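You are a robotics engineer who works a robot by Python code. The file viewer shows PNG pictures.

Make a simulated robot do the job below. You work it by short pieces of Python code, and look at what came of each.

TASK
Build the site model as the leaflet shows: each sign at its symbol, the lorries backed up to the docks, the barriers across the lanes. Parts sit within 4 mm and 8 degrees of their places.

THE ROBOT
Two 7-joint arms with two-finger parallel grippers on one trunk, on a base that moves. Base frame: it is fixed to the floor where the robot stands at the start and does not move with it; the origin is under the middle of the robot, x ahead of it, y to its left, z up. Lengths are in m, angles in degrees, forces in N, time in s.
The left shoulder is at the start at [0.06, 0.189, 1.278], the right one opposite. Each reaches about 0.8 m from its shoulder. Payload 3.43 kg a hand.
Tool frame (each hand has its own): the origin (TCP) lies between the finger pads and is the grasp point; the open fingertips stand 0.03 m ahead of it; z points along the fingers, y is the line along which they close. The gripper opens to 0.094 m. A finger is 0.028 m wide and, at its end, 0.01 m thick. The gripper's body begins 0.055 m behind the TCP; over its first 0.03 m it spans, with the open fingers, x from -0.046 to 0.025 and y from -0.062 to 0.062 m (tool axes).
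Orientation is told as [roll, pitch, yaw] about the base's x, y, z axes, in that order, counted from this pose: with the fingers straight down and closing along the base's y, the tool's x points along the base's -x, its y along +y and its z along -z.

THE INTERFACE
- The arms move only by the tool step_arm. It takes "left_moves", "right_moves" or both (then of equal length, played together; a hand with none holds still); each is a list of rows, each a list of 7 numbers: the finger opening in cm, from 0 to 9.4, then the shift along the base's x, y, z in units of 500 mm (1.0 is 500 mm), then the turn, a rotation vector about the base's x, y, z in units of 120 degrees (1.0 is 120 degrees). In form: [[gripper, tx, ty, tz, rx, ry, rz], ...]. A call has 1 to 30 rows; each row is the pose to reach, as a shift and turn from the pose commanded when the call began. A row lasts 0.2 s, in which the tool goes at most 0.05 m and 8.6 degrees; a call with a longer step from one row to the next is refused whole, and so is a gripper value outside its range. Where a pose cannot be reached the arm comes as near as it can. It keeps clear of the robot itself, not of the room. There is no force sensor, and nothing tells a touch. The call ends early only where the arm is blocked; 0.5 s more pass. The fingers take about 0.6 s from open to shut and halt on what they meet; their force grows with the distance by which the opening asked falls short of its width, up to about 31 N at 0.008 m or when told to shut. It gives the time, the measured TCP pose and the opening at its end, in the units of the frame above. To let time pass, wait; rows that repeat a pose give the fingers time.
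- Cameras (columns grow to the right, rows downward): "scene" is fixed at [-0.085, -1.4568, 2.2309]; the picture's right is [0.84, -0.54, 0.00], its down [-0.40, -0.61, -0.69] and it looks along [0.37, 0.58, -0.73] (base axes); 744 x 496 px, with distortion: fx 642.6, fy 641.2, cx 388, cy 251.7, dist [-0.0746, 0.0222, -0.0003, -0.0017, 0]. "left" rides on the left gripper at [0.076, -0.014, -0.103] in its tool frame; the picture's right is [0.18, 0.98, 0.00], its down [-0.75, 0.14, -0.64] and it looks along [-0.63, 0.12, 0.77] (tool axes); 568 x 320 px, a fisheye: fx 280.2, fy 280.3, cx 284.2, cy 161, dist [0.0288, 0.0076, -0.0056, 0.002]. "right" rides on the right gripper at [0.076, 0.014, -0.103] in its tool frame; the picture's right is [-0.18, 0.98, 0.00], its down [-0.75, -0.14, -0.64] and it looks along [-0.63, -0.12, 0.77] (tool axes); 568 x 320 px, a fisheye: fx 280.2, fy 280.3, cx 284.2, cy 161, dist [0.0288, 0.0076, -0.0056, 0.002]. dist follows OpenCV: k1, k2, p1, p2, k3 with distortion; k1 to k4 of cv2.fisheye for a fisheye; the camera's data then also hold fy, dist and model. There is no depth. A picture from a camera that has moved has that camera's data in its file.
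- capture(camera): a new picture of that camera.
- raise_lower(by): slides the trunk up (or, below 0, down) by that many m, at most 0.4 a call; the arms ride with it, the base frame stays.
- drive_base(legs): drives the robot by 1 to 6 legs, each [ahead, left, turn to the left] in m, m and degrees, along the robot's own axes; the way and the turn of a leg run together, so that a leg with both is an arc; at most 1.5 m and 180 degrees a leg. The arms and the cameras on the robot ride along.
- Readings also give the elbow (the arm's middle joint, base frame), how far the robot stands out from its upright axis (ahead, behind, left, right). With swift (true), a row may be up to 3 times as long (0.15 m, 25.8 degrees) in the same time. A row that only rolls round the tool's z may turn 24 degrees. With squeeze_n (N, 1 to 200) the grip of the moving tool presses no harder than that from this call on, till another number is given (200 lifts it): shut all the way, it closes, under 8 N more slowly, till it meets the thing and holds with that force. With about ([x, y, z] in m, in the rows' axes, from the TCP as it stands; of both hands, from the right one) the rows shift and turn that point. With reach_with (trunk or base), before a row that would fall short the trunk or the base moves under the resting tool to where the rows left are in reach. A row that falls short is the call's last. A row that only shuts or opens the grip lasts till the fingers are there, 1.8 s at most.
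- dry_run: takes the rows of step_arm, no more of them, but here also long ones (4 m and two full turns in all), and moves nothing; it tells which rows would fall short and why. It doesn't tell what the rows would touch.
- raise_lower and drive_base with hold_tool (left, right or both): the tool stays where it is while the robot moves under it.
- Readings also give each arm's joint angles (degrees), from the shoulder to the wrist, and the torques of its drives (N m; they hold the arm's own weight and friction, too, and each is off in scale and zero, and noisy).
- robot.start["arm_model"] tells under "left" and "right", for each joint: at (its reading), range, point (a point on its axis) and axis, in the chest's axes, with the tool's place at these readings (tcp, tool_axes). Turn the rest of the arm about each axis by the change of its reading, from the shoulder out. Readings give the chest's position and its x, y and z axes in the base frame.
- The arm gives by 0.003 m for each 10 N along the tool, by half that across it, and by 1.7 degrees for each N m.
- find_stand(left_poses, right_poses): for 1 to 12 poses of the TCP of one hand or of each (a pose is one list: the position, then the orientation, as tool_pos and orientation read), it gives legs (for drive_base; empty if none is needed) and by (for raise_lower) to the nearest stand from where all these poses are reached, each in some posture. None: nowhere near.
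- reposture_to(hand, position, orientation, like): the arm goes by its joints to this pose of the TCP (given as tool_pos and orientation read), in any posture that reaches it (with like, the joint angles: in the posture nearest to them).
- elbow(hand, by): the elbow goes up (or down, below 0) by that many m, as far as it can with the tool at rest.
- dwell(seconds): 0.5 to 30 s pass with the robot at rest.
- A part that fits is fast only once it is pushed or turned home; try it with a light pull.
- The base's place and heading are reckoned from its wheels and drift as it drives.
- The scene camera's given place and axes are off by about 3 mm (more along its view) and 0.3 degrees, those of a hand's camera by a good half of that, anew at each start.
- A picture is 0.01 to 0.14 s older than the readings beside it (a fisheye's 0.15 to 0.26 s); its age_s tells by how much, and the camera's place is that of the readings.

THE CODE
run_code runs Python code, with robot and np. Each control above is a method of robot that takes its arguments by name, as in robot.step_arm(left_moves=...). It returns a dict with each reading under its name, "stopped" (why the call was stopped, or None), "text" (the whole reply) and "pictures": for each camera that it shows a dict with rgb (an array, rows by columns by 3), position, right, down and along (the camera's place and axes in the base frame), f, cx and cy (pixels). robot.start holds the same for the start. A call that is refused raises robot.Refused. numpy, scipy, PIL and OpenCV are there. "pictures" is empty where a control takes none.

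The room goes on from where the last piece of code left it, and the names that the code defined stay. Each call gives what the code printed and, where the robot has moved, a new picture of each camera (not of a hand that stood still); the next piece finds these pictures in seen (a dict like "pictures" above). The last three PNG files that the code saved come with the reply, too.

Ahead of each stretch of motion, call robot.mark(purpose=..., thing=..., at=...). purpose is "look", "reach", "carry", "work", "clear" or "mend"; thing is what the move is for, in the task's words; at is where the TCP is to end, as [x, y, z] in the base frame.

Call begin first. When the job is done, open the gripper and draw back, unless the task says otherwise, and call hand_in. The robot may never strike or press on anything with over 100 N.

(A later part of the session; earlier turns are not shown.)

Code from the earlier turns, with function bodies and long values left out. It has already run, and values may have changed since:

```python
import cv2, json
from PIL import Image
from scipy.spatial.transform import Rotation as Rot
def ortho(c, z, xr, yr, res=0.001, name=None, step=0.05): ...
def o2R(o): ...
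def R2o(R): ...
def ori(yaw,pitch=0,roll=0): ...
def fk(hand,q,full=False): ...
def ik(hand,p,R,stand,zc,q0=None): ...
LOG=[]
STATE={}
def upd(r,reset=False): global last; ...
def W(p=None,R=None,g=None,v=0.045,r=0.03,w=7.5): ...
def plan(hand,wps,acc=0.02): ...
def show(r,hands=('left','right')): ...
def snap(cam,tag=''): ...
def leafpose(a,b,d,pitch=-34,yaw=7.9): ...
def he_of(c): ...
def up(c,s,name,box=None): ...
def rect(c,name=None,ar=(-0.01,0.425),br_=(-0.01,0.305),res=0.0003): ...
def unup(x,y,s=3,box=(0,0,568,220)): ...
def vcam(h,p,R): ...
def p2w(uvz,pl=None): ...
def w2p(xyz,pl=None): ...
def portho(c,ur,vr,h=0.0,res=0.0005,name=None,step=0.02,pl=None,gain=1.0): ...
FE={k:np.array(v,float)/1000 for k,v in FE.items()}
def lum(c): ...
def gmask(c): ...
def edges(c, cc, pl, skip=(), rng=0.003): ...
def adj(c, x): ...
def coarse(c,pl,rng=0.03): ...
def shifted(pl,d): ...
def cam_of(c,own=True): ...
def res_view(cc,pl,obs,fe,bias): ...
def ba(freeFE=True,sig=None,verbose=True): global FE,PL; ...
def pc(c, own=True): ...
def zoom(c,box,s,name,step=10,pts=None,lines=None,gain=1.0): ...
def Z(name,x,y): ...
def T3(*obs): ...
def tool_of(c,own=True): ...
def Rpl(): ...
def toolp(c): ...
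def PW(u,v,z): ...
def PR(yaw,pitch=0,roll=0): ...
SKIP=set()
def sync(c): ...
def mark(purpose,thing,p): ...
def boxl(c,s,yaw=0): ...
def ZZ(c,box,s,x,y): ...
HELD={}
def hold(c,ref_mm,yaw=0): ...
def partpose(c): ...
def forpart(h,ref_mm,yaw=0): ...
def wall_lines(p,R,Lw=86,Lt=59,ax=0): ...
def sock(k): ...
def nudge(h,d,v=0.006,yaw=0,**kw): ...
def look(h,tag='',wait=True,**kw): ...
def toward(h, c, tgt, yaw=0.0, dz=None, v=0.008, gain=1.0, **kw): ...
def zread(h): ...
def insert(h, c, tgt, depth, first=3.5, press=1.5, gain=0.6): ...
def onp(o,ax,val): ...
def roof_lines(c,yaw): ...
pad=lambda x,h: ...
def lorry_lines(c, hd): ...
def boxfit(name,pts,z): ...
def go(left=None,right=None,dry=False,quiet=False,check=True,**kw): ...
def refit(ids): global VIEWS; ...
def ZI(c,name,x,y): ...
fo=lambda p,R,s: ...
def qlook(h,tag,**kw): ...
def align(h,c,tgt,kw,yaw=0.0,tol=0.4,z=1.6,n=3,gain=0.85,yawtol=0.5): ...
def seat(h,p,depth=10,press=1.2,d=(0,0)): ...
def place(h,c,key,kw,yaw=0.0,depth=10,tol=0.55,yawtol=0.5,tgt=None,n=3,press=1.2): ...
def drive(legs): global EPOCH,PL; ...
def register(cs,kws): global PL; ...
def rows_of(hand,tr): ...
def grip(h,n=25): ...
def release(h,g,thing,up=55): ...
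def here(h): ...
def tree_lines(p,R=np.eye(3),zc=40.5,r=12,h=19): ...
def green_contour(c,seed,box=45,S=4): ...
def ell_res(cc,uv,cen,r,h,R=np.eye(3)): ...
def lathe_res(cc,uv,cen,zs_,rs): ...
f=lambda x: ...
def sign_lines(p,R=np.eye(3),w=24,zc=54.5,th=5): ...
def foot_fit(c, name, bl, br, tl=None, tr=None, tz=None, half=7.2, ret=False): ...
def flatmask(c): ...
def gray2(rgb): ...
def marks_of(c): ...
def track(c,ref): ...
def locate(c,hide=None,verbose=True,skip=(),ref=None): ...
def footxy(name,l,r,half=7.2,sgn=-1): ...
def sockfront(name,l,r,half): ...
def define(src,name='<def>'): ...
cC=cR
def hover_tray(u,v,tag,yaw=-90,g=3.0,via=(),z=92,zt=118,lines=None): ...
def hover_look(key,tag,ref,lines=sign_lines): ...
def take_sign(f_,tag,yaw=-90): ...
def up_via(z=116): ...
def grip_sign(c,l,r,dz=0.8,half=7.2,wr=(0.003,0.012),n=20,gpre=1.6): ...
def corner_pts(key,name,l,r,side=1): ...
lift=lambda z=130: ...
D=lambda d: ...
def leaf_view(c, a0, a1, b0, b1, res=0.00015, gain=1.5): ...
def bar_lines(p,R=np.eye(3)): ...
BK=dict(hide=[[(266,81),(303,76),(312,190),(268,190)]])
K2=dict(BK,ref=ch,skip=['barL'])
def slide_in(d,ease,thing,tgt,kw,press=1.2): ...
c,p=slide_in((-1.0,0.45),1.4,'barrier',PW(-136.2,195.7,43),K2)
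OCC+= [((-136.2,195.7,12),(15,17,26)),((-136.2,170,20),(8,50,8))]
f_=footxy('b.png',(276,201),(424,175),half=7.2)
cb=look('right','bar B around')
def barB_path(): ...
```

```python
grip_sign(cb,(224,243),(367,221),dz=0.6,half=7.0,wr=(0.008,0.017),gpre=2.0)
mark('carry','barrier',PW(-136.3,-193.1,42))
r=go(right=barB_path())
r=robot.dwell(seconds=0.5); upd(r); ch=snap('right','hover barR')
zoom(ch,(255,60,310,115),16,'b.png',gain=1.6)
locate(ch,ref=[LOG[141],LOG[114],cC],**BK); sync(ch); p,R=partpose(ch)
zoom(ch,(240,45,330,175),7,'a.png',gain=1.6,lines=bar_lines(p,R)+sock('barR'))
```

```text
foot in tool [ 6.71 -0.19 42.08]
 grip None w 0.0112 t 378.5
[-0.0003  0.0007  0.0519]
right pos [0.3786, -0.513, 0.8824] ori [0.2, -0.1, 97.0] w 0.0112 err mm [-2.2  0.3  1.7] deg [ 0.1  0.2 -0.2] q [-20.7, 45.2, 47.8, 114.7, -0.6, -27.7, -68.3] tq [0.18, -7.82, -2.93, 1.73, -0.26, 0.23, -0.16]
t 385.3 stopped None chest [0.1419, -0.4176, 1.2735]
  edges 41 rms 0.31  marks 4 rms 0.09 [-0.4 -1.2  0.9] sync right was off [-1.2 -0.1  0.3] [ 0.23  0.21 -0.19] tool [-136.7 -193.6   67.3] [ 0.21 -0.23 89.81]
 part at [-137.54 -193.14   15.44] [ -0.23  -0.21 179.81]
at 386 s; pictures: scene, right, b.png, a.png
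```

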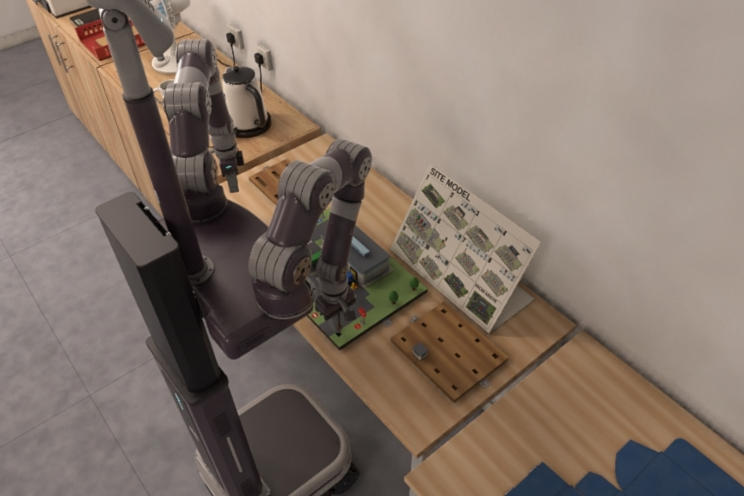

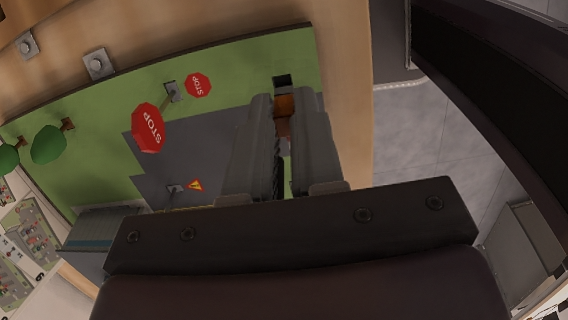

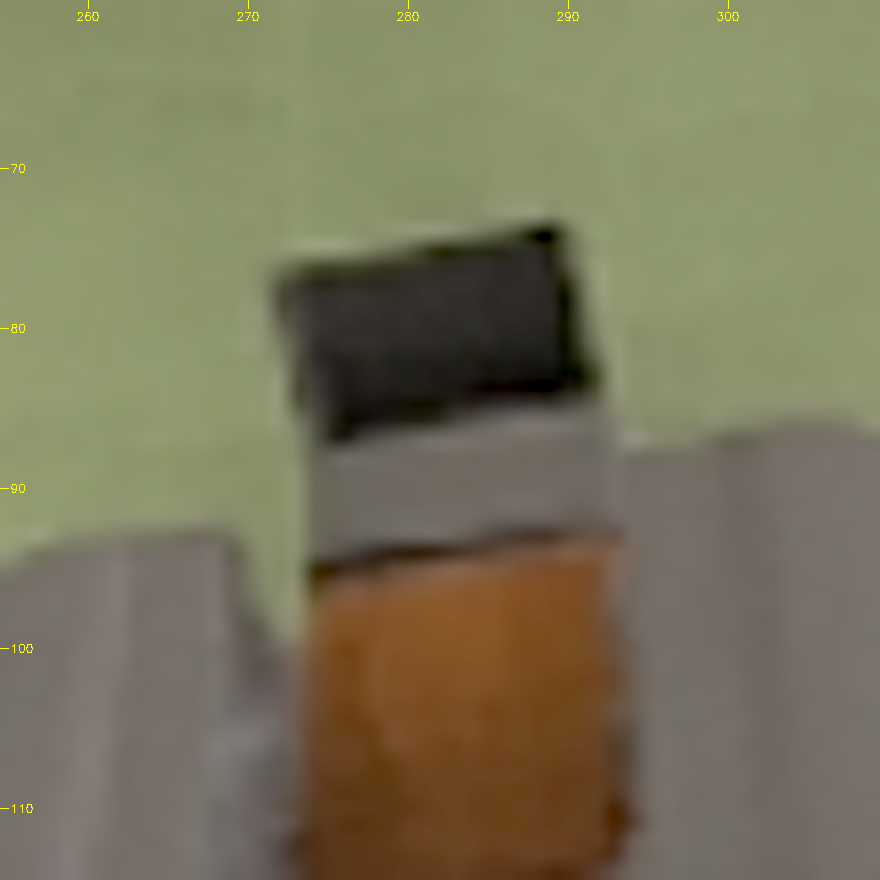

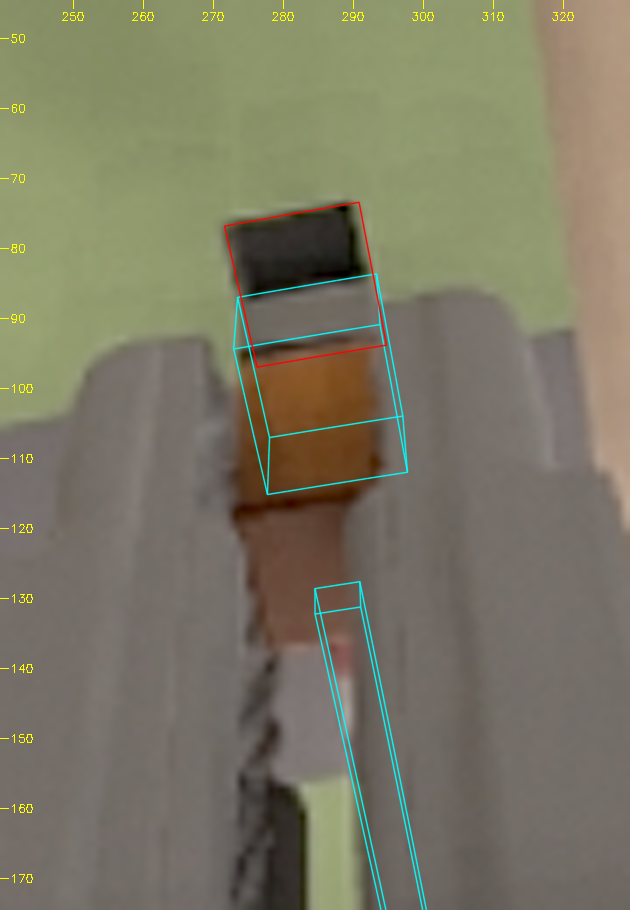

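```python
cp=corner_pts('barR','b.png',(271,268),(567,219),side=-1)
locate(ch,ref=[LOG[141],LOG[114],cC],pts=cp*3,**BK); sync(ch)
a,b=sockfront('b.png',(271,268),(567,219),7.5)
t=foot_fit(ch,'b.png',(309,449),(616,396),half=6.9)
tg=((a[0]+b[0])/2,(a[1]+b[1])/2+7.5); print(tg)
assert abs(tg[0]+136.3)<0.7 and abs(tg[1]+193.1)<0.7
HELD['right']['t']=t; partpose(ch); ch.pop('marks',None)
K2=dict(BK,ref=ch,skip=['barR'])
c,p=place('right',ch,'barR',K2,yaw=180,yawtol=1.5,tol=0.6,press=1.2,tgt=tg)
zoom(c,(240,55,330,185),7,'a.png',gain=1.6,lines=sock('barR'))
```

```text
edges 41 rms 0.32  marks 10 rms 0.28 [-0.3 -0.9  0.6] sync right was off [-0.1  0.   0.4] [-0.02  0.06 -0.09] tool [-136.7 -193.6   67.7] [ 0.26 -0.21 89.72]
 socket front [-130.1  -200.83] [-142.18 -200.66] width 12.1
 tool-frame corners [[6.27, -5.15, 51.88], [6.32, 6.48, 51.88]]
 t [-0.6   0.67 51.88] was [-0.29  0.7  51.88]
(np.float64(-136.14), np.float64(-193.245))
 part at [-137.63 -192.83   15.85] [ -0.21  -0.26 179.73]
 move [  1.27  -0.35 -13.85] 0.0
  edges 24 rms 0.08  marks 6 rms 0.05 [-0.7 -0.3 -0.6] [179] part [-136.27 -193.95    1.54] [ -0.26  -0.19 179.76] edges 0 rms -1.00 tq [-0.25, -8.18, -2.41, 2.0, -0.25, 0.12]
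 move [0.11 0.6  0.  ] 0.0
  edges 25 rms 0.06  marks 6 rms 0.04 [-0.8 -0.4 -0.6] [180] part [-136.08 -193.85    1.09] [ -0.27  -0.22 179.75] edges 0 rms -1.00 tq [-0.09, -8.42, -2.73, 1.87, -0.24, 0.17]
 move [-0.05  0.51  0.11] 0.0
  edges 27 rms 0.08  marks 4 rms 0.05 [ 0.6 -0.2 -0.3] [181] part [-136.51 -193.12    2.36] [ -0.24  -0.25 179.76] edges 0 rms -1.00 tq [-0.44, -8.24, -2.26, 2.12, -0.23, 0.16]
 went -3.4 of -5.2 [-0.11, -6.15, -0.83, 1.66, 0.11, 0.37, -0.14]
 NOT IN
  edges 27 rms 0.06  marks 5 rms 0.04 [ 0.8  0.7 -1.1] [182] part [-135.92 -193.05   -2.21] [ -0.6   -0.13 179.82] edges 0 rms -1.00 tq [0.5, -7.2, -1.89, 1.94, 0.17, 0.47]
  edges 21 rms 0.08  marks 5 rms 0.05 [-0.6 -0.2 -0.3] [183] part [-136.03 -193.35  -10.53] [ -0.26  -0.09 179.83] edges 0 rms -1.00 tq [0.07, -7.27, -1.27, 2.21, 0.12, 0.47]
at 392 s; pictures: scene, right, a.png
```

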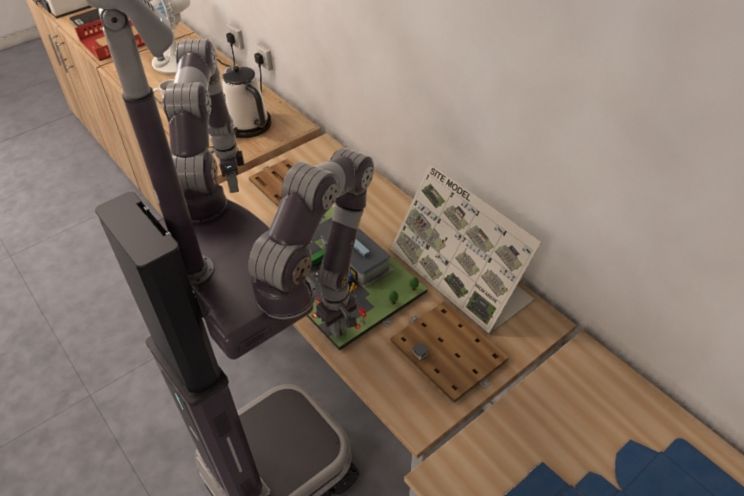

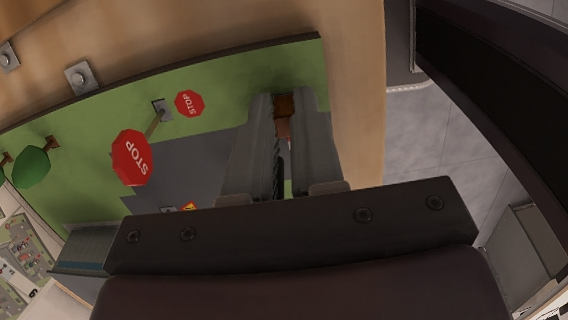

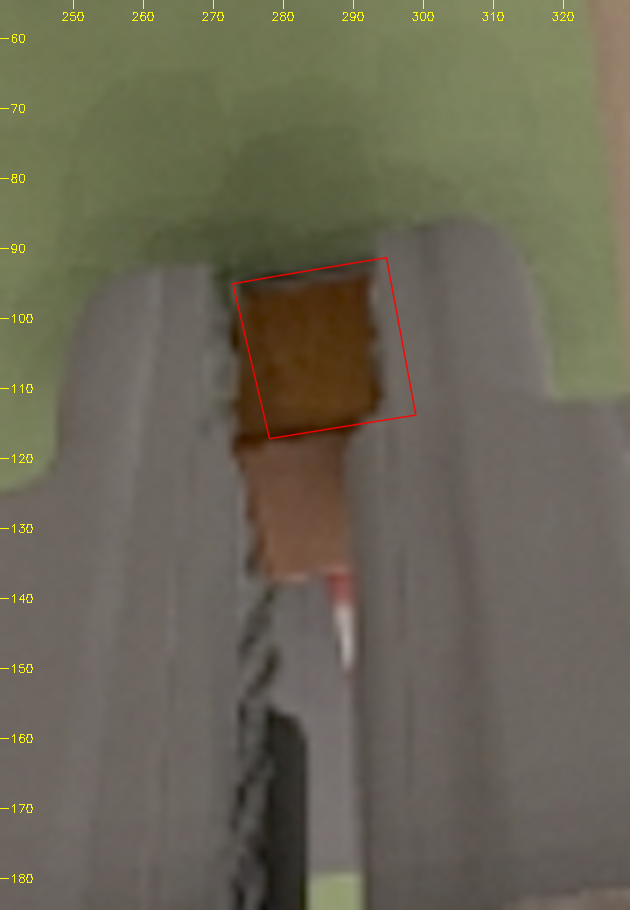

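```python
SKIP.add('barR'); OCC+= [((-136.3,-193.1,12),(15,17,26)),((-136.3,-167,20),(8,50,8))]
release('right',2.7,'barrier')
mark('reach','gatehouse',PW(-10,-385,42))
cb=hover_tray(-9.5,-385,'gate hover',yaw=90,via=up_via(104),zt=102,z=72,g=4.4)
zoom(cb,(230,40,340,170),8,'b.png',gain=1.5)
```

```text
released 0.0273
right pos [0.5301, -0.6899, 0.8846] ori [-0.1, 0.2, 97.8] w 0.0441 err mm [ 0.2 -2.4 -1.1] deg [-0.2 -0.1  0.6] q [24.5, 52.9, 28.0, 100.6, 1.5, -1.6, -116.1] tq [-0.1, -11.6, -5.11, -0.38, -0.15, 0.05, -0.16]
t 395.9 stopped None chest [0.1431, -0.4176, 1.275]
 sync right was off [-1.  -1.9 -0.7] [-0.04 -0.03  0.43] tool [ -10.5 -386.9   71.3] [-0.03  0.04 90.43]
  read [  -9.6 -387.4   70.9] tq [-0.15, -11.45, -5.11, -0.13, -0.25, 0.14, -0.13] w 0.0441
at 396 s; pictures: scene, right, b.png
```

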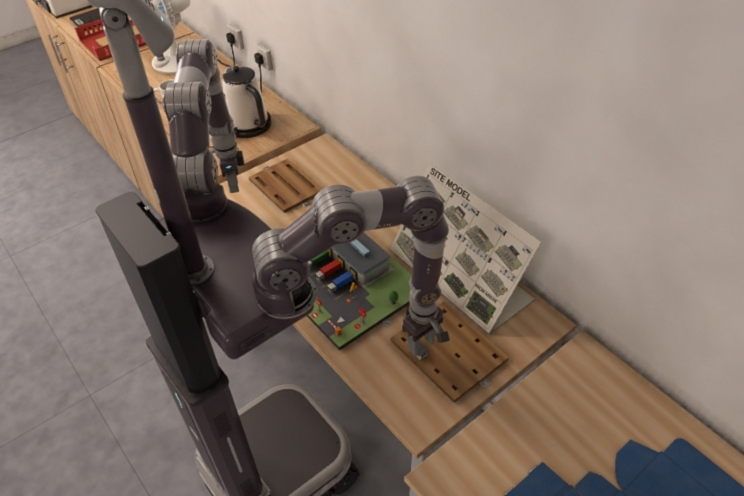

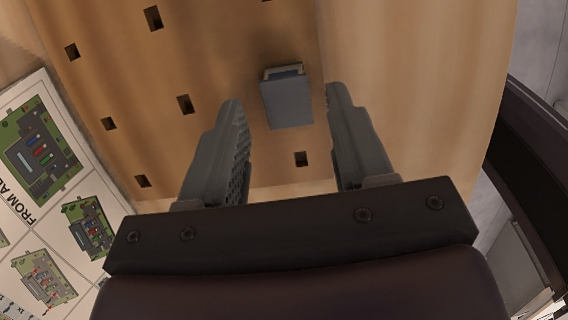

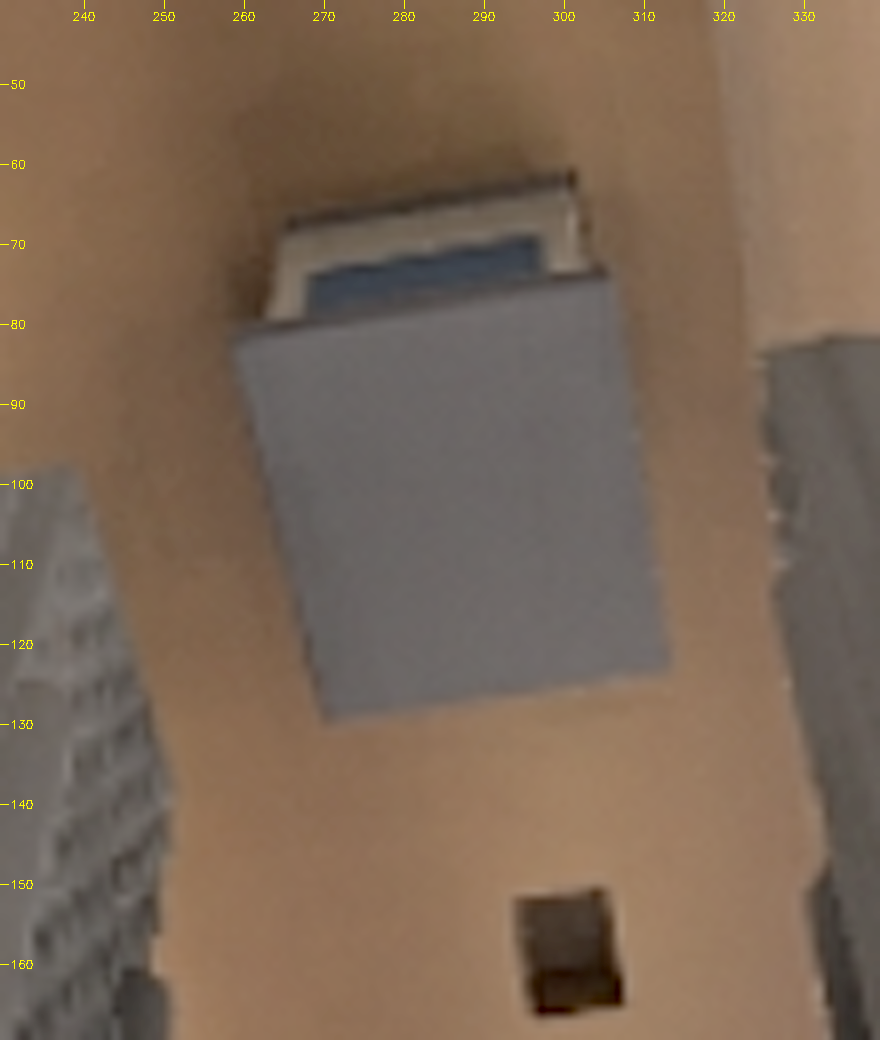

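```python
for z in (21,23,25): g_,hd=boxfit('b.png',[(232,343),(614,279),(323,724),(673,672)],z)
print('wall base',onp(Z('b.png',283,232),2,0.3),onp(Z('b.png',572,188),2,0.3),'gap',onp(Z('b.png',280,218),2,-4),onp(Z('b.png',577,171),2,-4))
print('eave',onp(Z('b.png',236,326),2,21),onp(Z('b.png',610,265),2,21))
```

```text
box centre [ -11.4 -381.8   21. ] heading -90.10 len 34.3 w [28.2 28.7]
 box centre [ -11.5 -382.8   23. ] heading -90.10 len 33.8 w [27.9 28.3]
 box centre [ -11.7 -383.9   25. ] heading -90.11 len 33.4 w [27.5 27.9]
wall base [   0.07 -399.15    0.3 ] [ -23.53 -398.81    0.3 ] gap [   0.65 -398.86   -4.  ] [ -24.15 -398.65   -4.  ]
eave [   2.12 -400.14   21.  ] [ -25.4 -400.1   21. ]
at 396 s; pictures: none, as the robot has not moved
```

```python
r=go(right=[W(PW(-11.2,-384.2,60),PR(90),v=0.015,r=0.005),W(PW(-11.2,-384.2,44),g=4.0,v=0.01)])
cb=look('right','gate around')
zoom(cb,(235,55,335,185),7,'c.png',gain=1.5)
tail=[W(PW(-70,-150,130),r=0.08,v=0.04),W(PW(-135.5,101,126),PR(90),r=0.025,v=0.036),W(PW(-135.5,101,68),v=0.015)]
r=go(right=lift(128)+tail,dry=True)
```

```text
right pos [0.5291, -0.6839, 0.8584] ori [0.3, 0.2, 97.1] w 0.0405 err mm [1.  3.  0.7] deg [-0.2  0.3 -0.1] q [23.5, 58.1, 28.3, 96.7, 3.2, -2.9, -116.3] tq [-0.01, -11.87, -4.81, 0.06, -0.29, 0.08, -0.11]
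t 397.6 stopped None chest [0.1432, -0.4176, 1.275]
 sync right was off [0.9 2.2 1.3] [-0.    0.26 -0.1 ] tool [ -10.3 -382.    45.3] [ 0.26  0.   89.9 ]
  read [  -9.8 -381.4   44.7] tq [-0.25, -11.62, -4.96, -0.15, -0.25, 0.16, -0.11] w 0.0405
21 rows: right hand would fall short: row 15 (row 15: the arm can't take that pose from this posture; short by 0.024 m and 0.0 degrees; another posture of the arm reaches the last pose; with reach_with the robot looks for a place from which the rows are in reach)
at 398 s; pictures: scene, right, c.png
```

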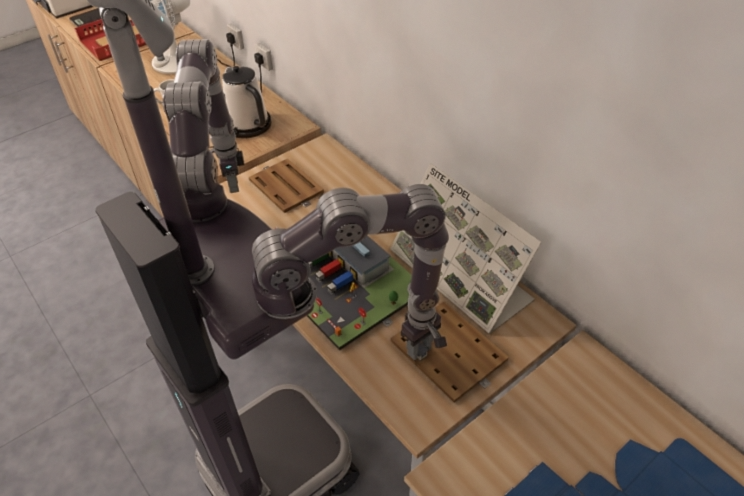

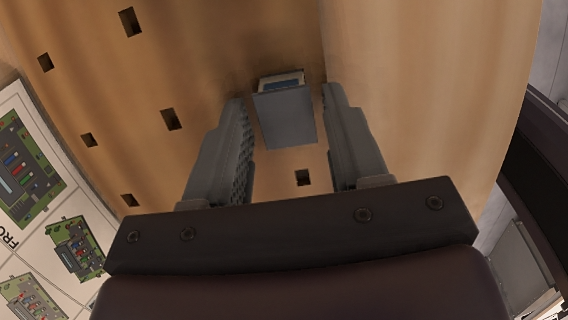

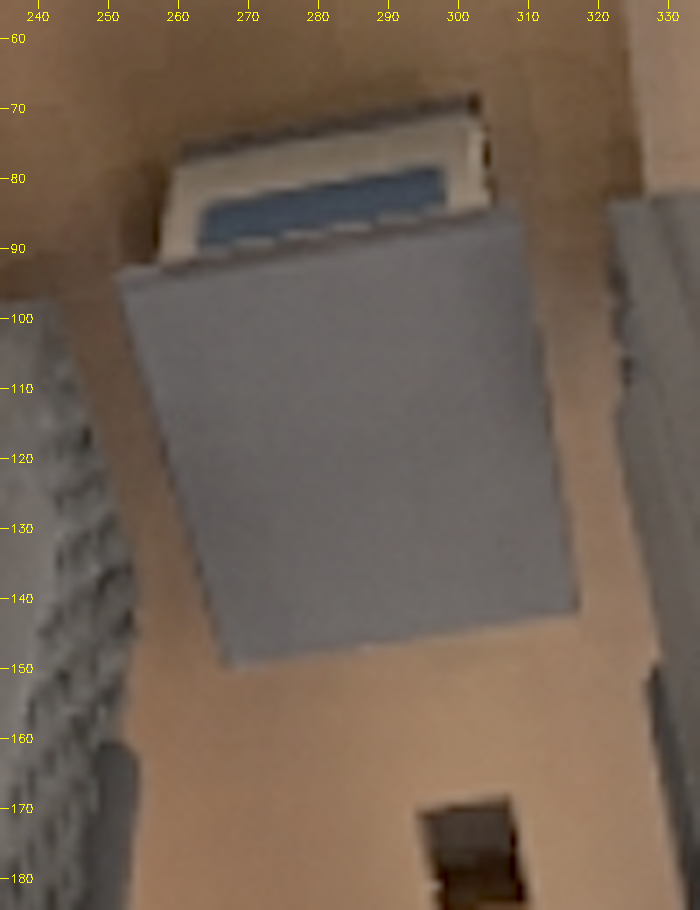

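```python
tr=plan('right',lift(128)+tail); print([np.round(w2p(t[0])[0]*1000).tolist() for t in tr[10:17]])
for name,tl in dict(
  slow=[W(PW(-70,-150,130),r=0.08,v=0.04),W(PW(-135.5,101,126),PR(90),r=0.025,v=0.025),W(PW(-135.5,101,68),v=0.015)],
  out=[W(PW(-50,-100,130),r=0.08,v=0.04),W(PW(-100,80,126),r=0.04,v=0.036),W(PW(-135.5,101,100),PR(90),r=0.02,v=0.03),W(PW(-135.5,101,68),v=0.015)],
  low=[W(PW(-60,-130,128),r=0.06,v=0.04),W(PW(-88,0,112),r=0.05,v=0.036),W(PW(-100,80,98),r=0.03,v=0.03),W(PW(-135.5,101,88),PR(90),r=0.015,v=0.025),W(PW(-135.5,101,68),v=0.015)]).items():
    print(name,end=' '); go(right=lift(128)+tl,dry=True)
```

```text
[[-80.0, -110.0, 129.0], [-89.0, -75.0, 129.0], [-99.0, -41.0, 128.0], [-108.0, -6.0, 128.0], [-117.0, 29.0, 127.0], [-126.0, 63.0, 127.0], [-133.0, 92.0, 123.0]]
slow 24 rows: right hand would fall short: row 17, 18, 19, 20, 21, 22, 23, 24 (row 17: the arm can't take that pose from this posture; short by 0.013 m and 0.0 degrees; another posture of the arm reaches the last pose; with reach_with the robot looks for a place from which the rows are in reach)
out 21 rows: every row is in reach
low 20 rows: every row is in reach
at 398 s; pictures: scene
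```

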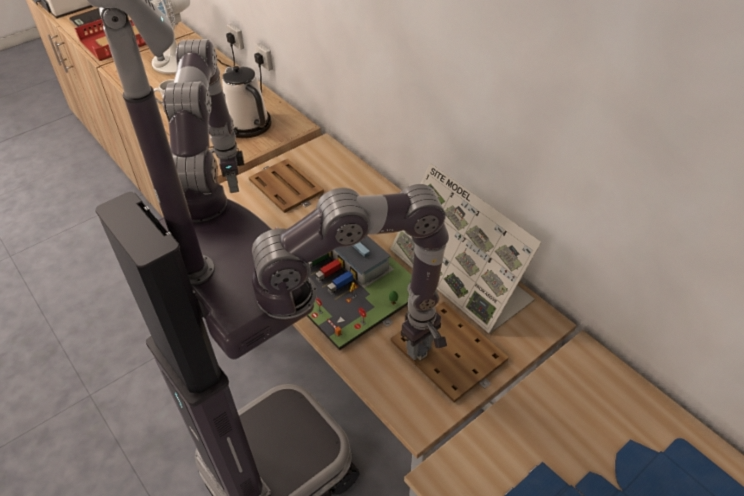

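```python
def tailG(du=0,v=0.036,dz=0):
    return [W(PW(-45+du,-110,130+dz),r=0.08,v=0.04),W(PW(-88+du,75,120+dz),r=0.04,v=v),W(PW(-135.5,101,98),PR(90),r=0.02,v=0.028),W(PW(-135.5,101,68),v=0.015)]
for du in (-20,-10,0,15):
    for v in (0.03,0.036,0.042):
        print(du,v,end=' '); go(right=lift(128)+tailG(du,v),dry=True)
```

```text
-20 0.03 21 rows: every row is in reach
-20 0.036 20 rows: every row is in reach
-20 0.042 20 rows: every row is in reach
-10 0.03 21 rows: every row is in reach
-10 0.036 20 rows: every row is in reach
-10 0.042 20 rows: every row is in reach
0 0.03 22 rows: every row is in reach
0 0.036 21 rows: every row is in reach
0 0.042 20 rows: every row is in reach
15 0.03 22 rows: every row is in reach
15 0.036 21 rows: every row is in reach
15 0.042 20 rows: every row is in reach
at 398 s; pictures: scene
```

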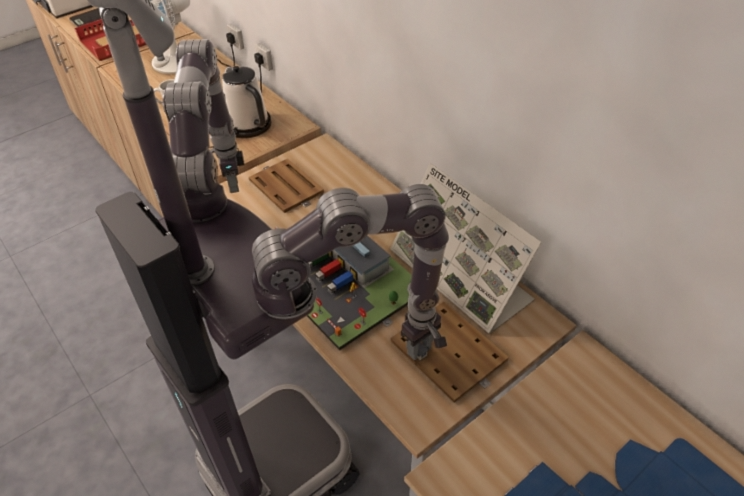

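```python
grip_sign(cb,(175,164),(476,112),dz=0.4,half=15.0,wr=(0.022,0.032),gpre=3.4,n=18)
mark('carry','gatehouse',PW(-136.2,101.2,45))
r=go(right=lift(128)+tailG(-5))
r=robot.dwell(seconds=0.5); upd(r); ch=snap('right','hover gate')
GK=dict(hide=[[(250,68),(310,58),(322,152),(258,156)]])
zoom(ch,(245,45,320,105),12,'b.png',gain=1.6)
locate(ch,ref=[cC,LOG[170],LOG[132]],**GK); sync(ch); p,R=partpose(ch)
zoom(ch,(235,40,335,165),7,'a.png',gain=1.6,lines=boxl(p+R@[0,0,5],(23.8,30,10),R)+sock('gate'))
```

```text
foot in tool [16.74  1.22 45.1 ]
 grip None w 0.0272 t 399.1
[0.0017 0.0007 0.0549]
right pos [0.3448, -0.2195, 0.8799] ori [-0.5, 0.1, 96.9] w 0.0271 err mm [ 1.   1.6 -1.8] deg [-0.  -0.5 -0.3] q [-65.0, 58.1, 24.0, 84.8, -1.6, 13.0, -23.0] tq [-0.54, -13.44, -6.3, -1.52, -0.33, 0.11, -0.09]
t 403.7 stopped None chest [0.1427, -0.4154, 1.2692]
  edges 81 rms 0.15  marks 14 rms 0.10 [-0.6 -0.8 -1.4] sync right was off [ 1.8 -0.9 -1.7] [ 0.03 -0.35 -0.16] tool [-133.7  100.1   66.3] [-0.35 -0.03 89.84]
 part at [-134.05   98.36   11.43] [ -0.03   0.35 179.84]
at 404 s; pictures: scene, right, b.png, a.png
```

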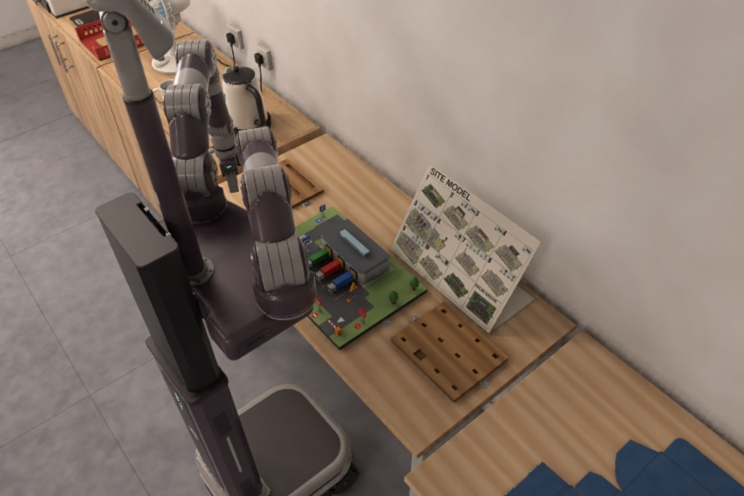

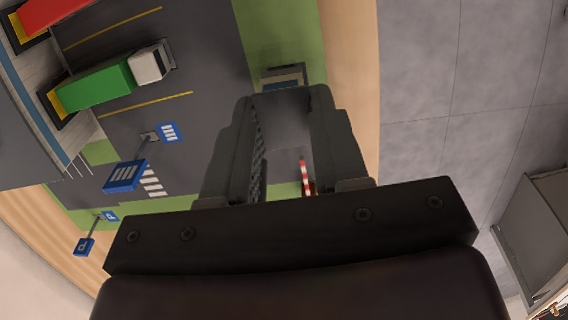

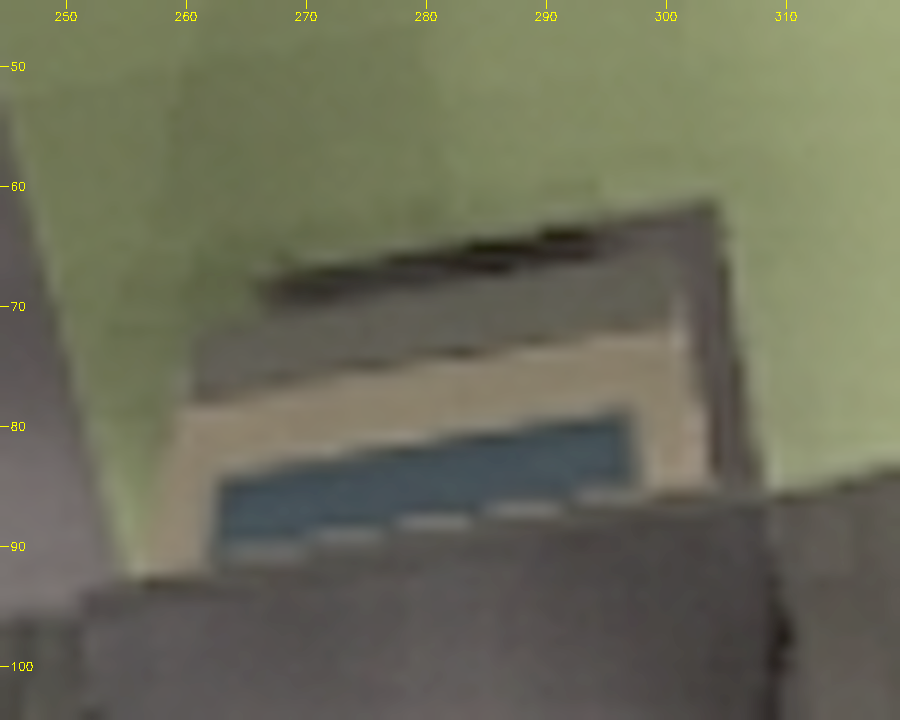

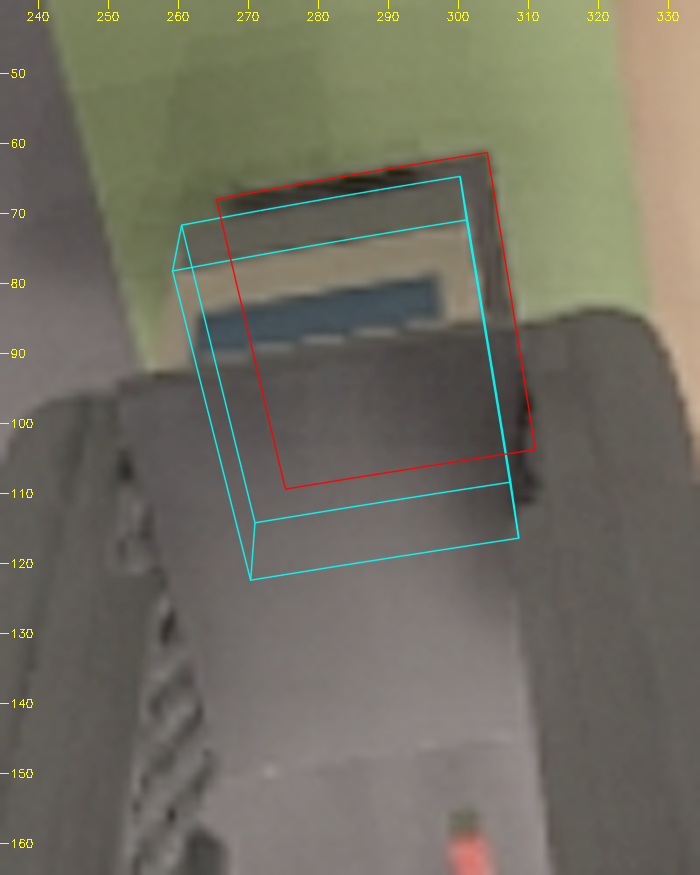

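```python
a,b=sockfront('b.png',(250,280),(718,200),15.4)
t=foot_fit(ch,'b.png',(194,330),(678,248),(180,408),(685,321),half=15.0)
q,Rq=toolp(ch); boxz=q[2]*1000-54.9+34.5
A,B=onp(Z('b.png',80,595),2,boxz),onp(Z('b.png',770,505),2,boxz); print('roof front',A,B,'rear',onp(Z('a.png',270,770),2,boxz),onp(Z('a.png',500,735),2,boxz))
```

```text
socket front [-123.91   85.72] [-148.74   85.76] width 24.8
 tool-frame corners [[16.48, -11.1, 54.9], [16.35, 13.02, 54.9], [16.5, -11.03, 44.9], [16.48, 12.84, 44.9]]
 t [ 1.45  0.93 54.9 ] was [ 1.74  0.7  54.9 ]
roof front [-120.9    80.93   45.93] [-148.74   82.11   45.93] rear [-124.29  116.08   45.93] [-142.57  115.95   45.93]
at 404 s; pictures: none, as the robot has not moved
```

```python
HELD['right']['t']=t; partpose(ch); ch.pop('marks',None)
K2=dict(GK,ref=ch,skip=['gate'])
c,p=place('right',ch,'gate',K2,yaw=180,yawtol=0.8,tol=0.55,press=1.2,tgt=(-136.3,101.2))
zoom(c,(235,50,335,165),7,'a.png',gain=1.6,lines=sock('gate'))
```

```text
part at [-134.28   98.65   11.43] [ -0.03   0.35 179.84]
 move [-1.71  2.17 -9.43] 0.0
  edges 79 rms 0.05  marks 6 rms 0.05 [-1.6 -0.6 -0.7] [187] part [-136.84  100.95    1.72] [ -0.02   0.33 179.84] edges 0 rms -1.00 tq [0.14, -12.94, -6.25, -1.44, -0.22, 0.17]
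 went -4.3 of -4.5 [-0.06, -12.96, -6.0, -1.66, -0.14, 0.17, -0.18]
 total -11.8 of -11.7 [-0.07, -12.82, -5.87, -0.95, -0.24, 0.29, -0.09]
  edges 65 rms 0.05  marks 5 rms 0.06 [-1.1 -0.1 -0.3] [188] part [-136.85  101.54  -11.05] [ -0.11   0.43 179.86] edges 0 rms -1.00 tq [-0.69, -11.85, -5.07, -0.73, -0.15, 0.42]
at 407 s; pictures: scene, right, a.png
```

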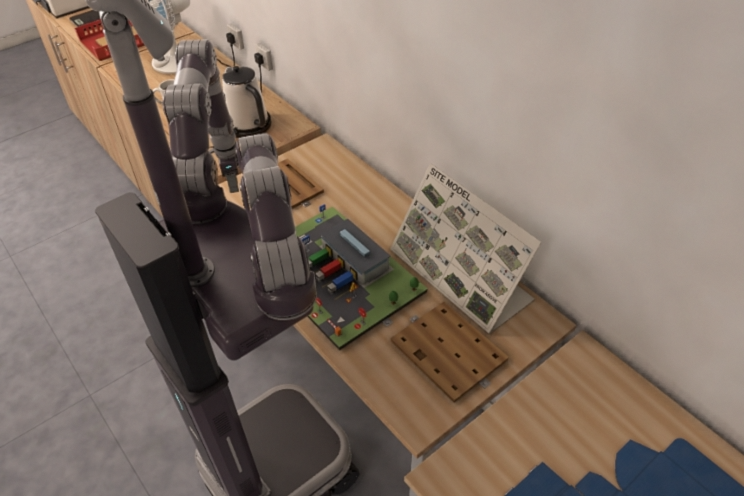

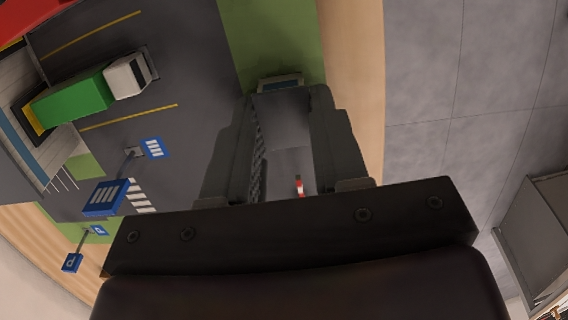

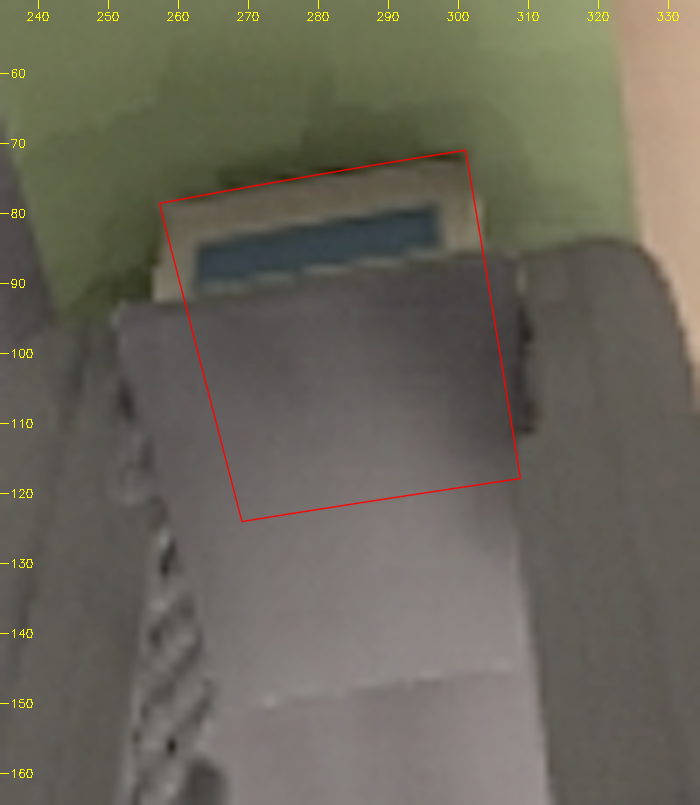

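```python
SKIP.add('gate'); OCC.append(((-136.2,101.2,12),(30,36,28)))
release('right',4.3,'gatehouse',up=180)
a=here('right')
cands=[[W(PW(a[0],a[1],70),v=0.02,r=0),W(PW(a[0]+5,a[1],118),v=0.035,r=0.03),W(PW(u,v,z),PR(0),g=9.4,w=8,v=0.035)] for u,v,z in((-85,0,235),(-70,0,225),(-60,20,205))]
ok=None
for w in cands:
    t=go(right=w,dry=True)['text']
    if 'every row is in reach' in t: ok=w; break
mark('clear','gatehouse',ok[-1]['p'])
r=go(right=ok,left=[W(g=9.4)])
r=robot.dwell(seconds=0.6); upd(r)
cF=snap('right','final'); cL=snap('left','final'); cS=snap('scene','final')
zoom(cF,(0,0,568,320),2,'a.png',step=40,gain=1.3)
Image.fromarray(cv2.resize(cS['rgb'][185:365,270:450],None,fx=5,fy=5,interpolation=cv2.INTER_CUBIC)).save('b.png')
```

```text
released 0.0431
15 rows: right hand would fall short: row 9, 10, 11, 12, 13, 14, 15 (row 9: the arm would meet the robot's body; short by 0.01 m and 5.0 degrees; another posture of the arm reaches the last pose; with reach_with the robot looks for a place from which the rows are in reach)
15 rows: every row is in reach
left pos [0.3489, 0.0755, 0.959] ori [-0.4, 0.2, -18.1] w 0.0937 err mm [ 0.1  0.3 -0.8] deg [-0.1  0.3  0.1] q [52.3, 37.4, 29.9, 101.3, -0.2, 11.7, -77.9] tq [0.03, -12.64, -7.6, -1.83, 0.05, -0.04, -0.09]
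right pos [0.419, -0.3127, 1.0376] ori [0.0, 0.5, 7.2] w 0.0924 err mm [-2.5  0.4 -1.1] deg [-0.1  0.5 -0. ] q [-47.9, 26.5, 24.5, 108.6, 0.9, 20.5, 47.4] tq [-0.09, -10.29, -6.57, -2.14, -0.15, 0.11, -0.14]
t 411.8 stopped None chest [0.1428, -0.4159, 1.2691]
at 412 s; pictures: scene, right, left, a.png, b.png
```

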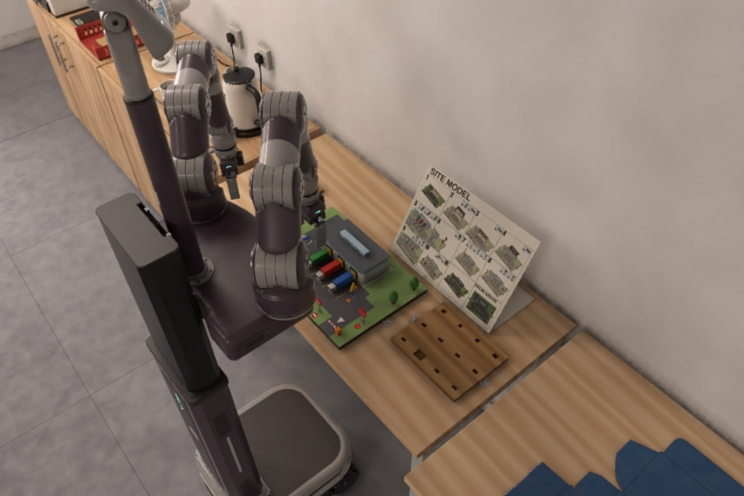

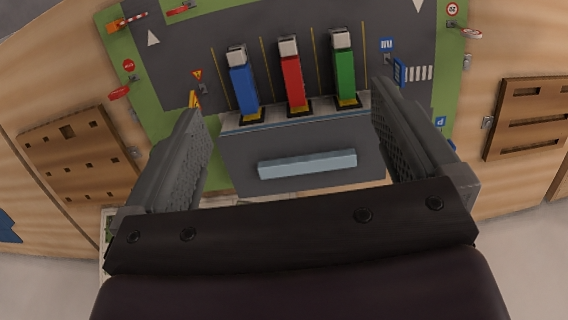

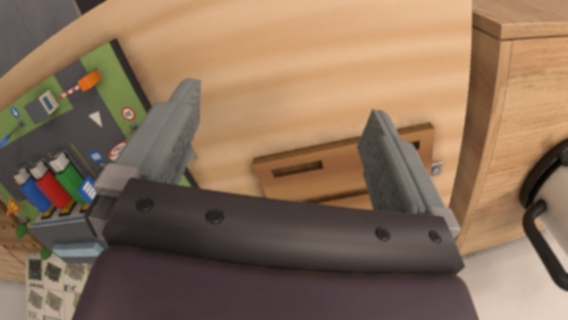

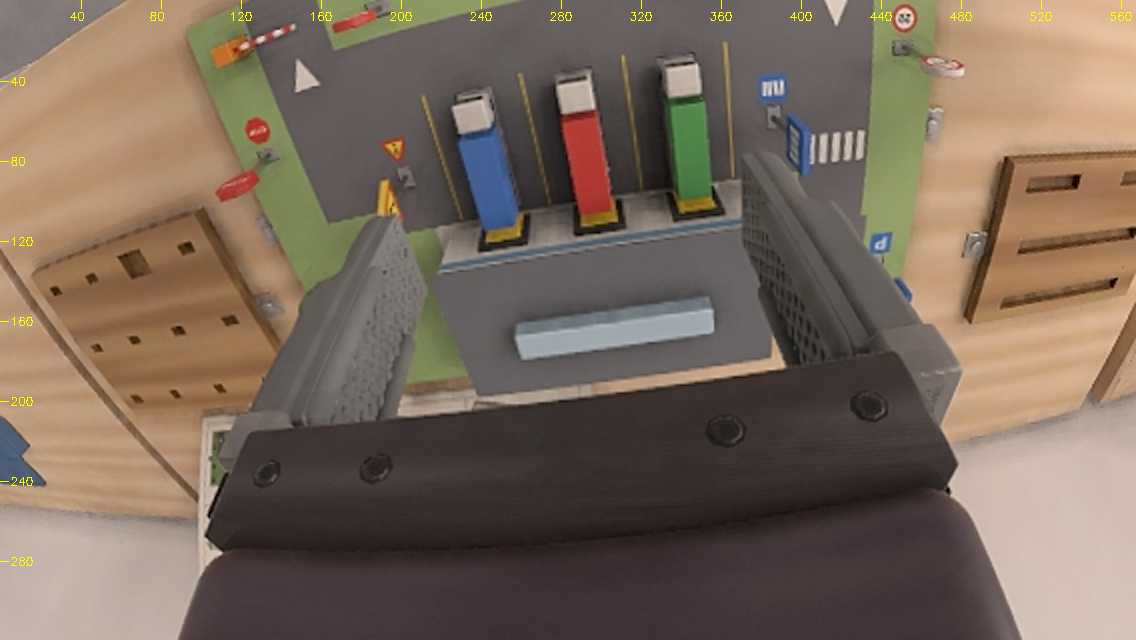

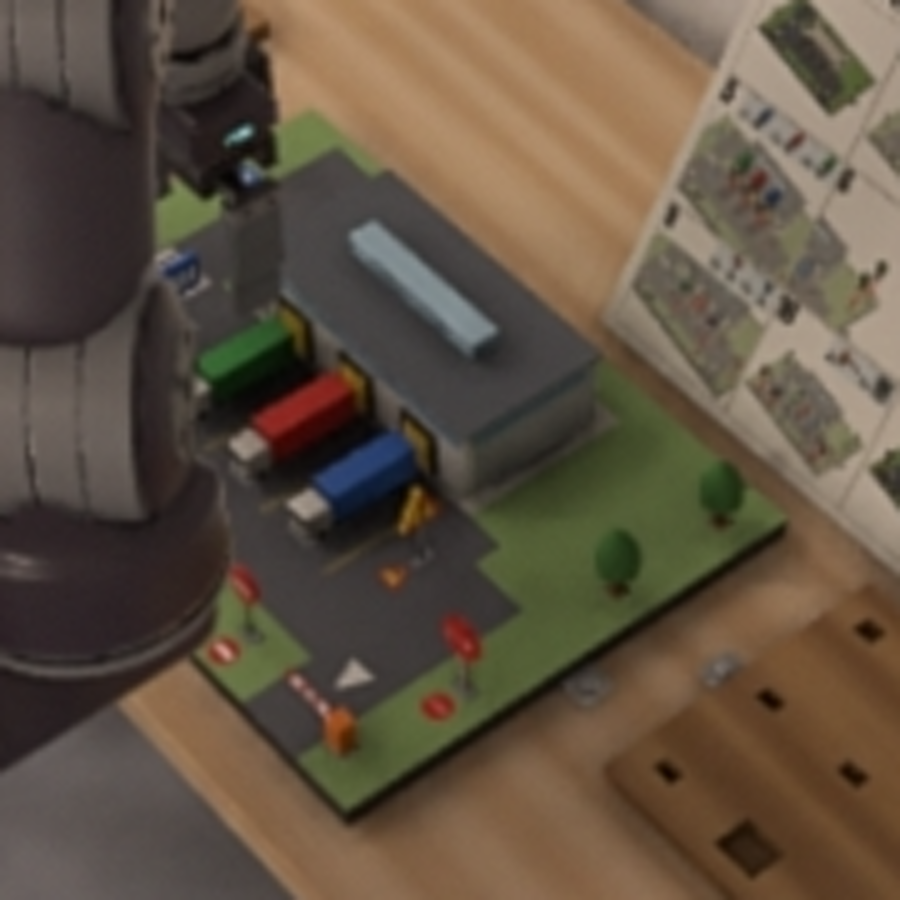

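```python
R90=Rot.from_euler('z',90,degrees=True).as_matrix()
def ringl(cen,r,ax):
    t=np.linspace(0,2*np.pi,25); cen=np.array(cen,float)
    return [[(cen+(np.array([0,r*np.cos(a),r*np.sin(a)]) if ax==0 else np.array([r*np.cos(a),0,r*np.sin(a)])))/1000 for a in t]]
L=[]
for k in('stop','speed','noentry','arrow'): u,v=FE[k][:2]*1000; L+=ringl((u,v,44.5),12,0)+[np.array([(u,v,0),(u,v,32)])/1000]
for k in('tri','P','dock'): u,v=FE[k][:2]*1000; L+=ringl((u,v,44.5),12,1)+[np.array([(u,v,0),(u,v,32)])/1000]
for k,sg in(('barL',-1),('barR',1)): u,v=FE[k][:2]*1000; L+=boxl((u,v,12),(12,12,24))+[np.array([(u,v+sg*6,19),(u,v+sg*48,19)])/1000]
u,v=FE['gate'][:2]*1000; L+=boxl((u,v,24.7),(27.7,33.4,0))[:1]+boxl((u,v,0),(24,30,0))[:1]
for k in('bay1','bay2','bay3'): u,v=FE[k][:2]*1000; L+=boxl((u+10,v,24),(60,20,0))[:1]
for k in('tree1','tree2'): u,v=FE[k][:2]*1000; L+=[np.array([(u,v,0),(u,v,49.5)])/1000]
L+=boxl((74.5,0.4,59),(108,208,0))[:1]
for c_,rf in((cF,[LOG[95],cC,LOG[132]]),(cL,[LOG[138]])):
    try: locate(c_,ref=rf); print()
    except Exception as e: print(e)
zoom(cF,(85,0,495,205),3,'a.png',step=40,gain=1.3,lines=L)
zoom(cL,(0,30,170,260),5,'b.png',step=40,gain=1.3,lines=L)
zoom(cS,(295,215,435,355),7,'c.png',step=20,gain=1.3,lines=L)
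```

```text
edges 115 rms 0.12  marks 12 rms 0.09 [-0.4  0.4 -1.1]
  edges 42 rms 0.32  marks 4 rms 0.11 [-0.3  0.2 -0.4]
at 412 s; pictures: a.png, b.png, c.png
```

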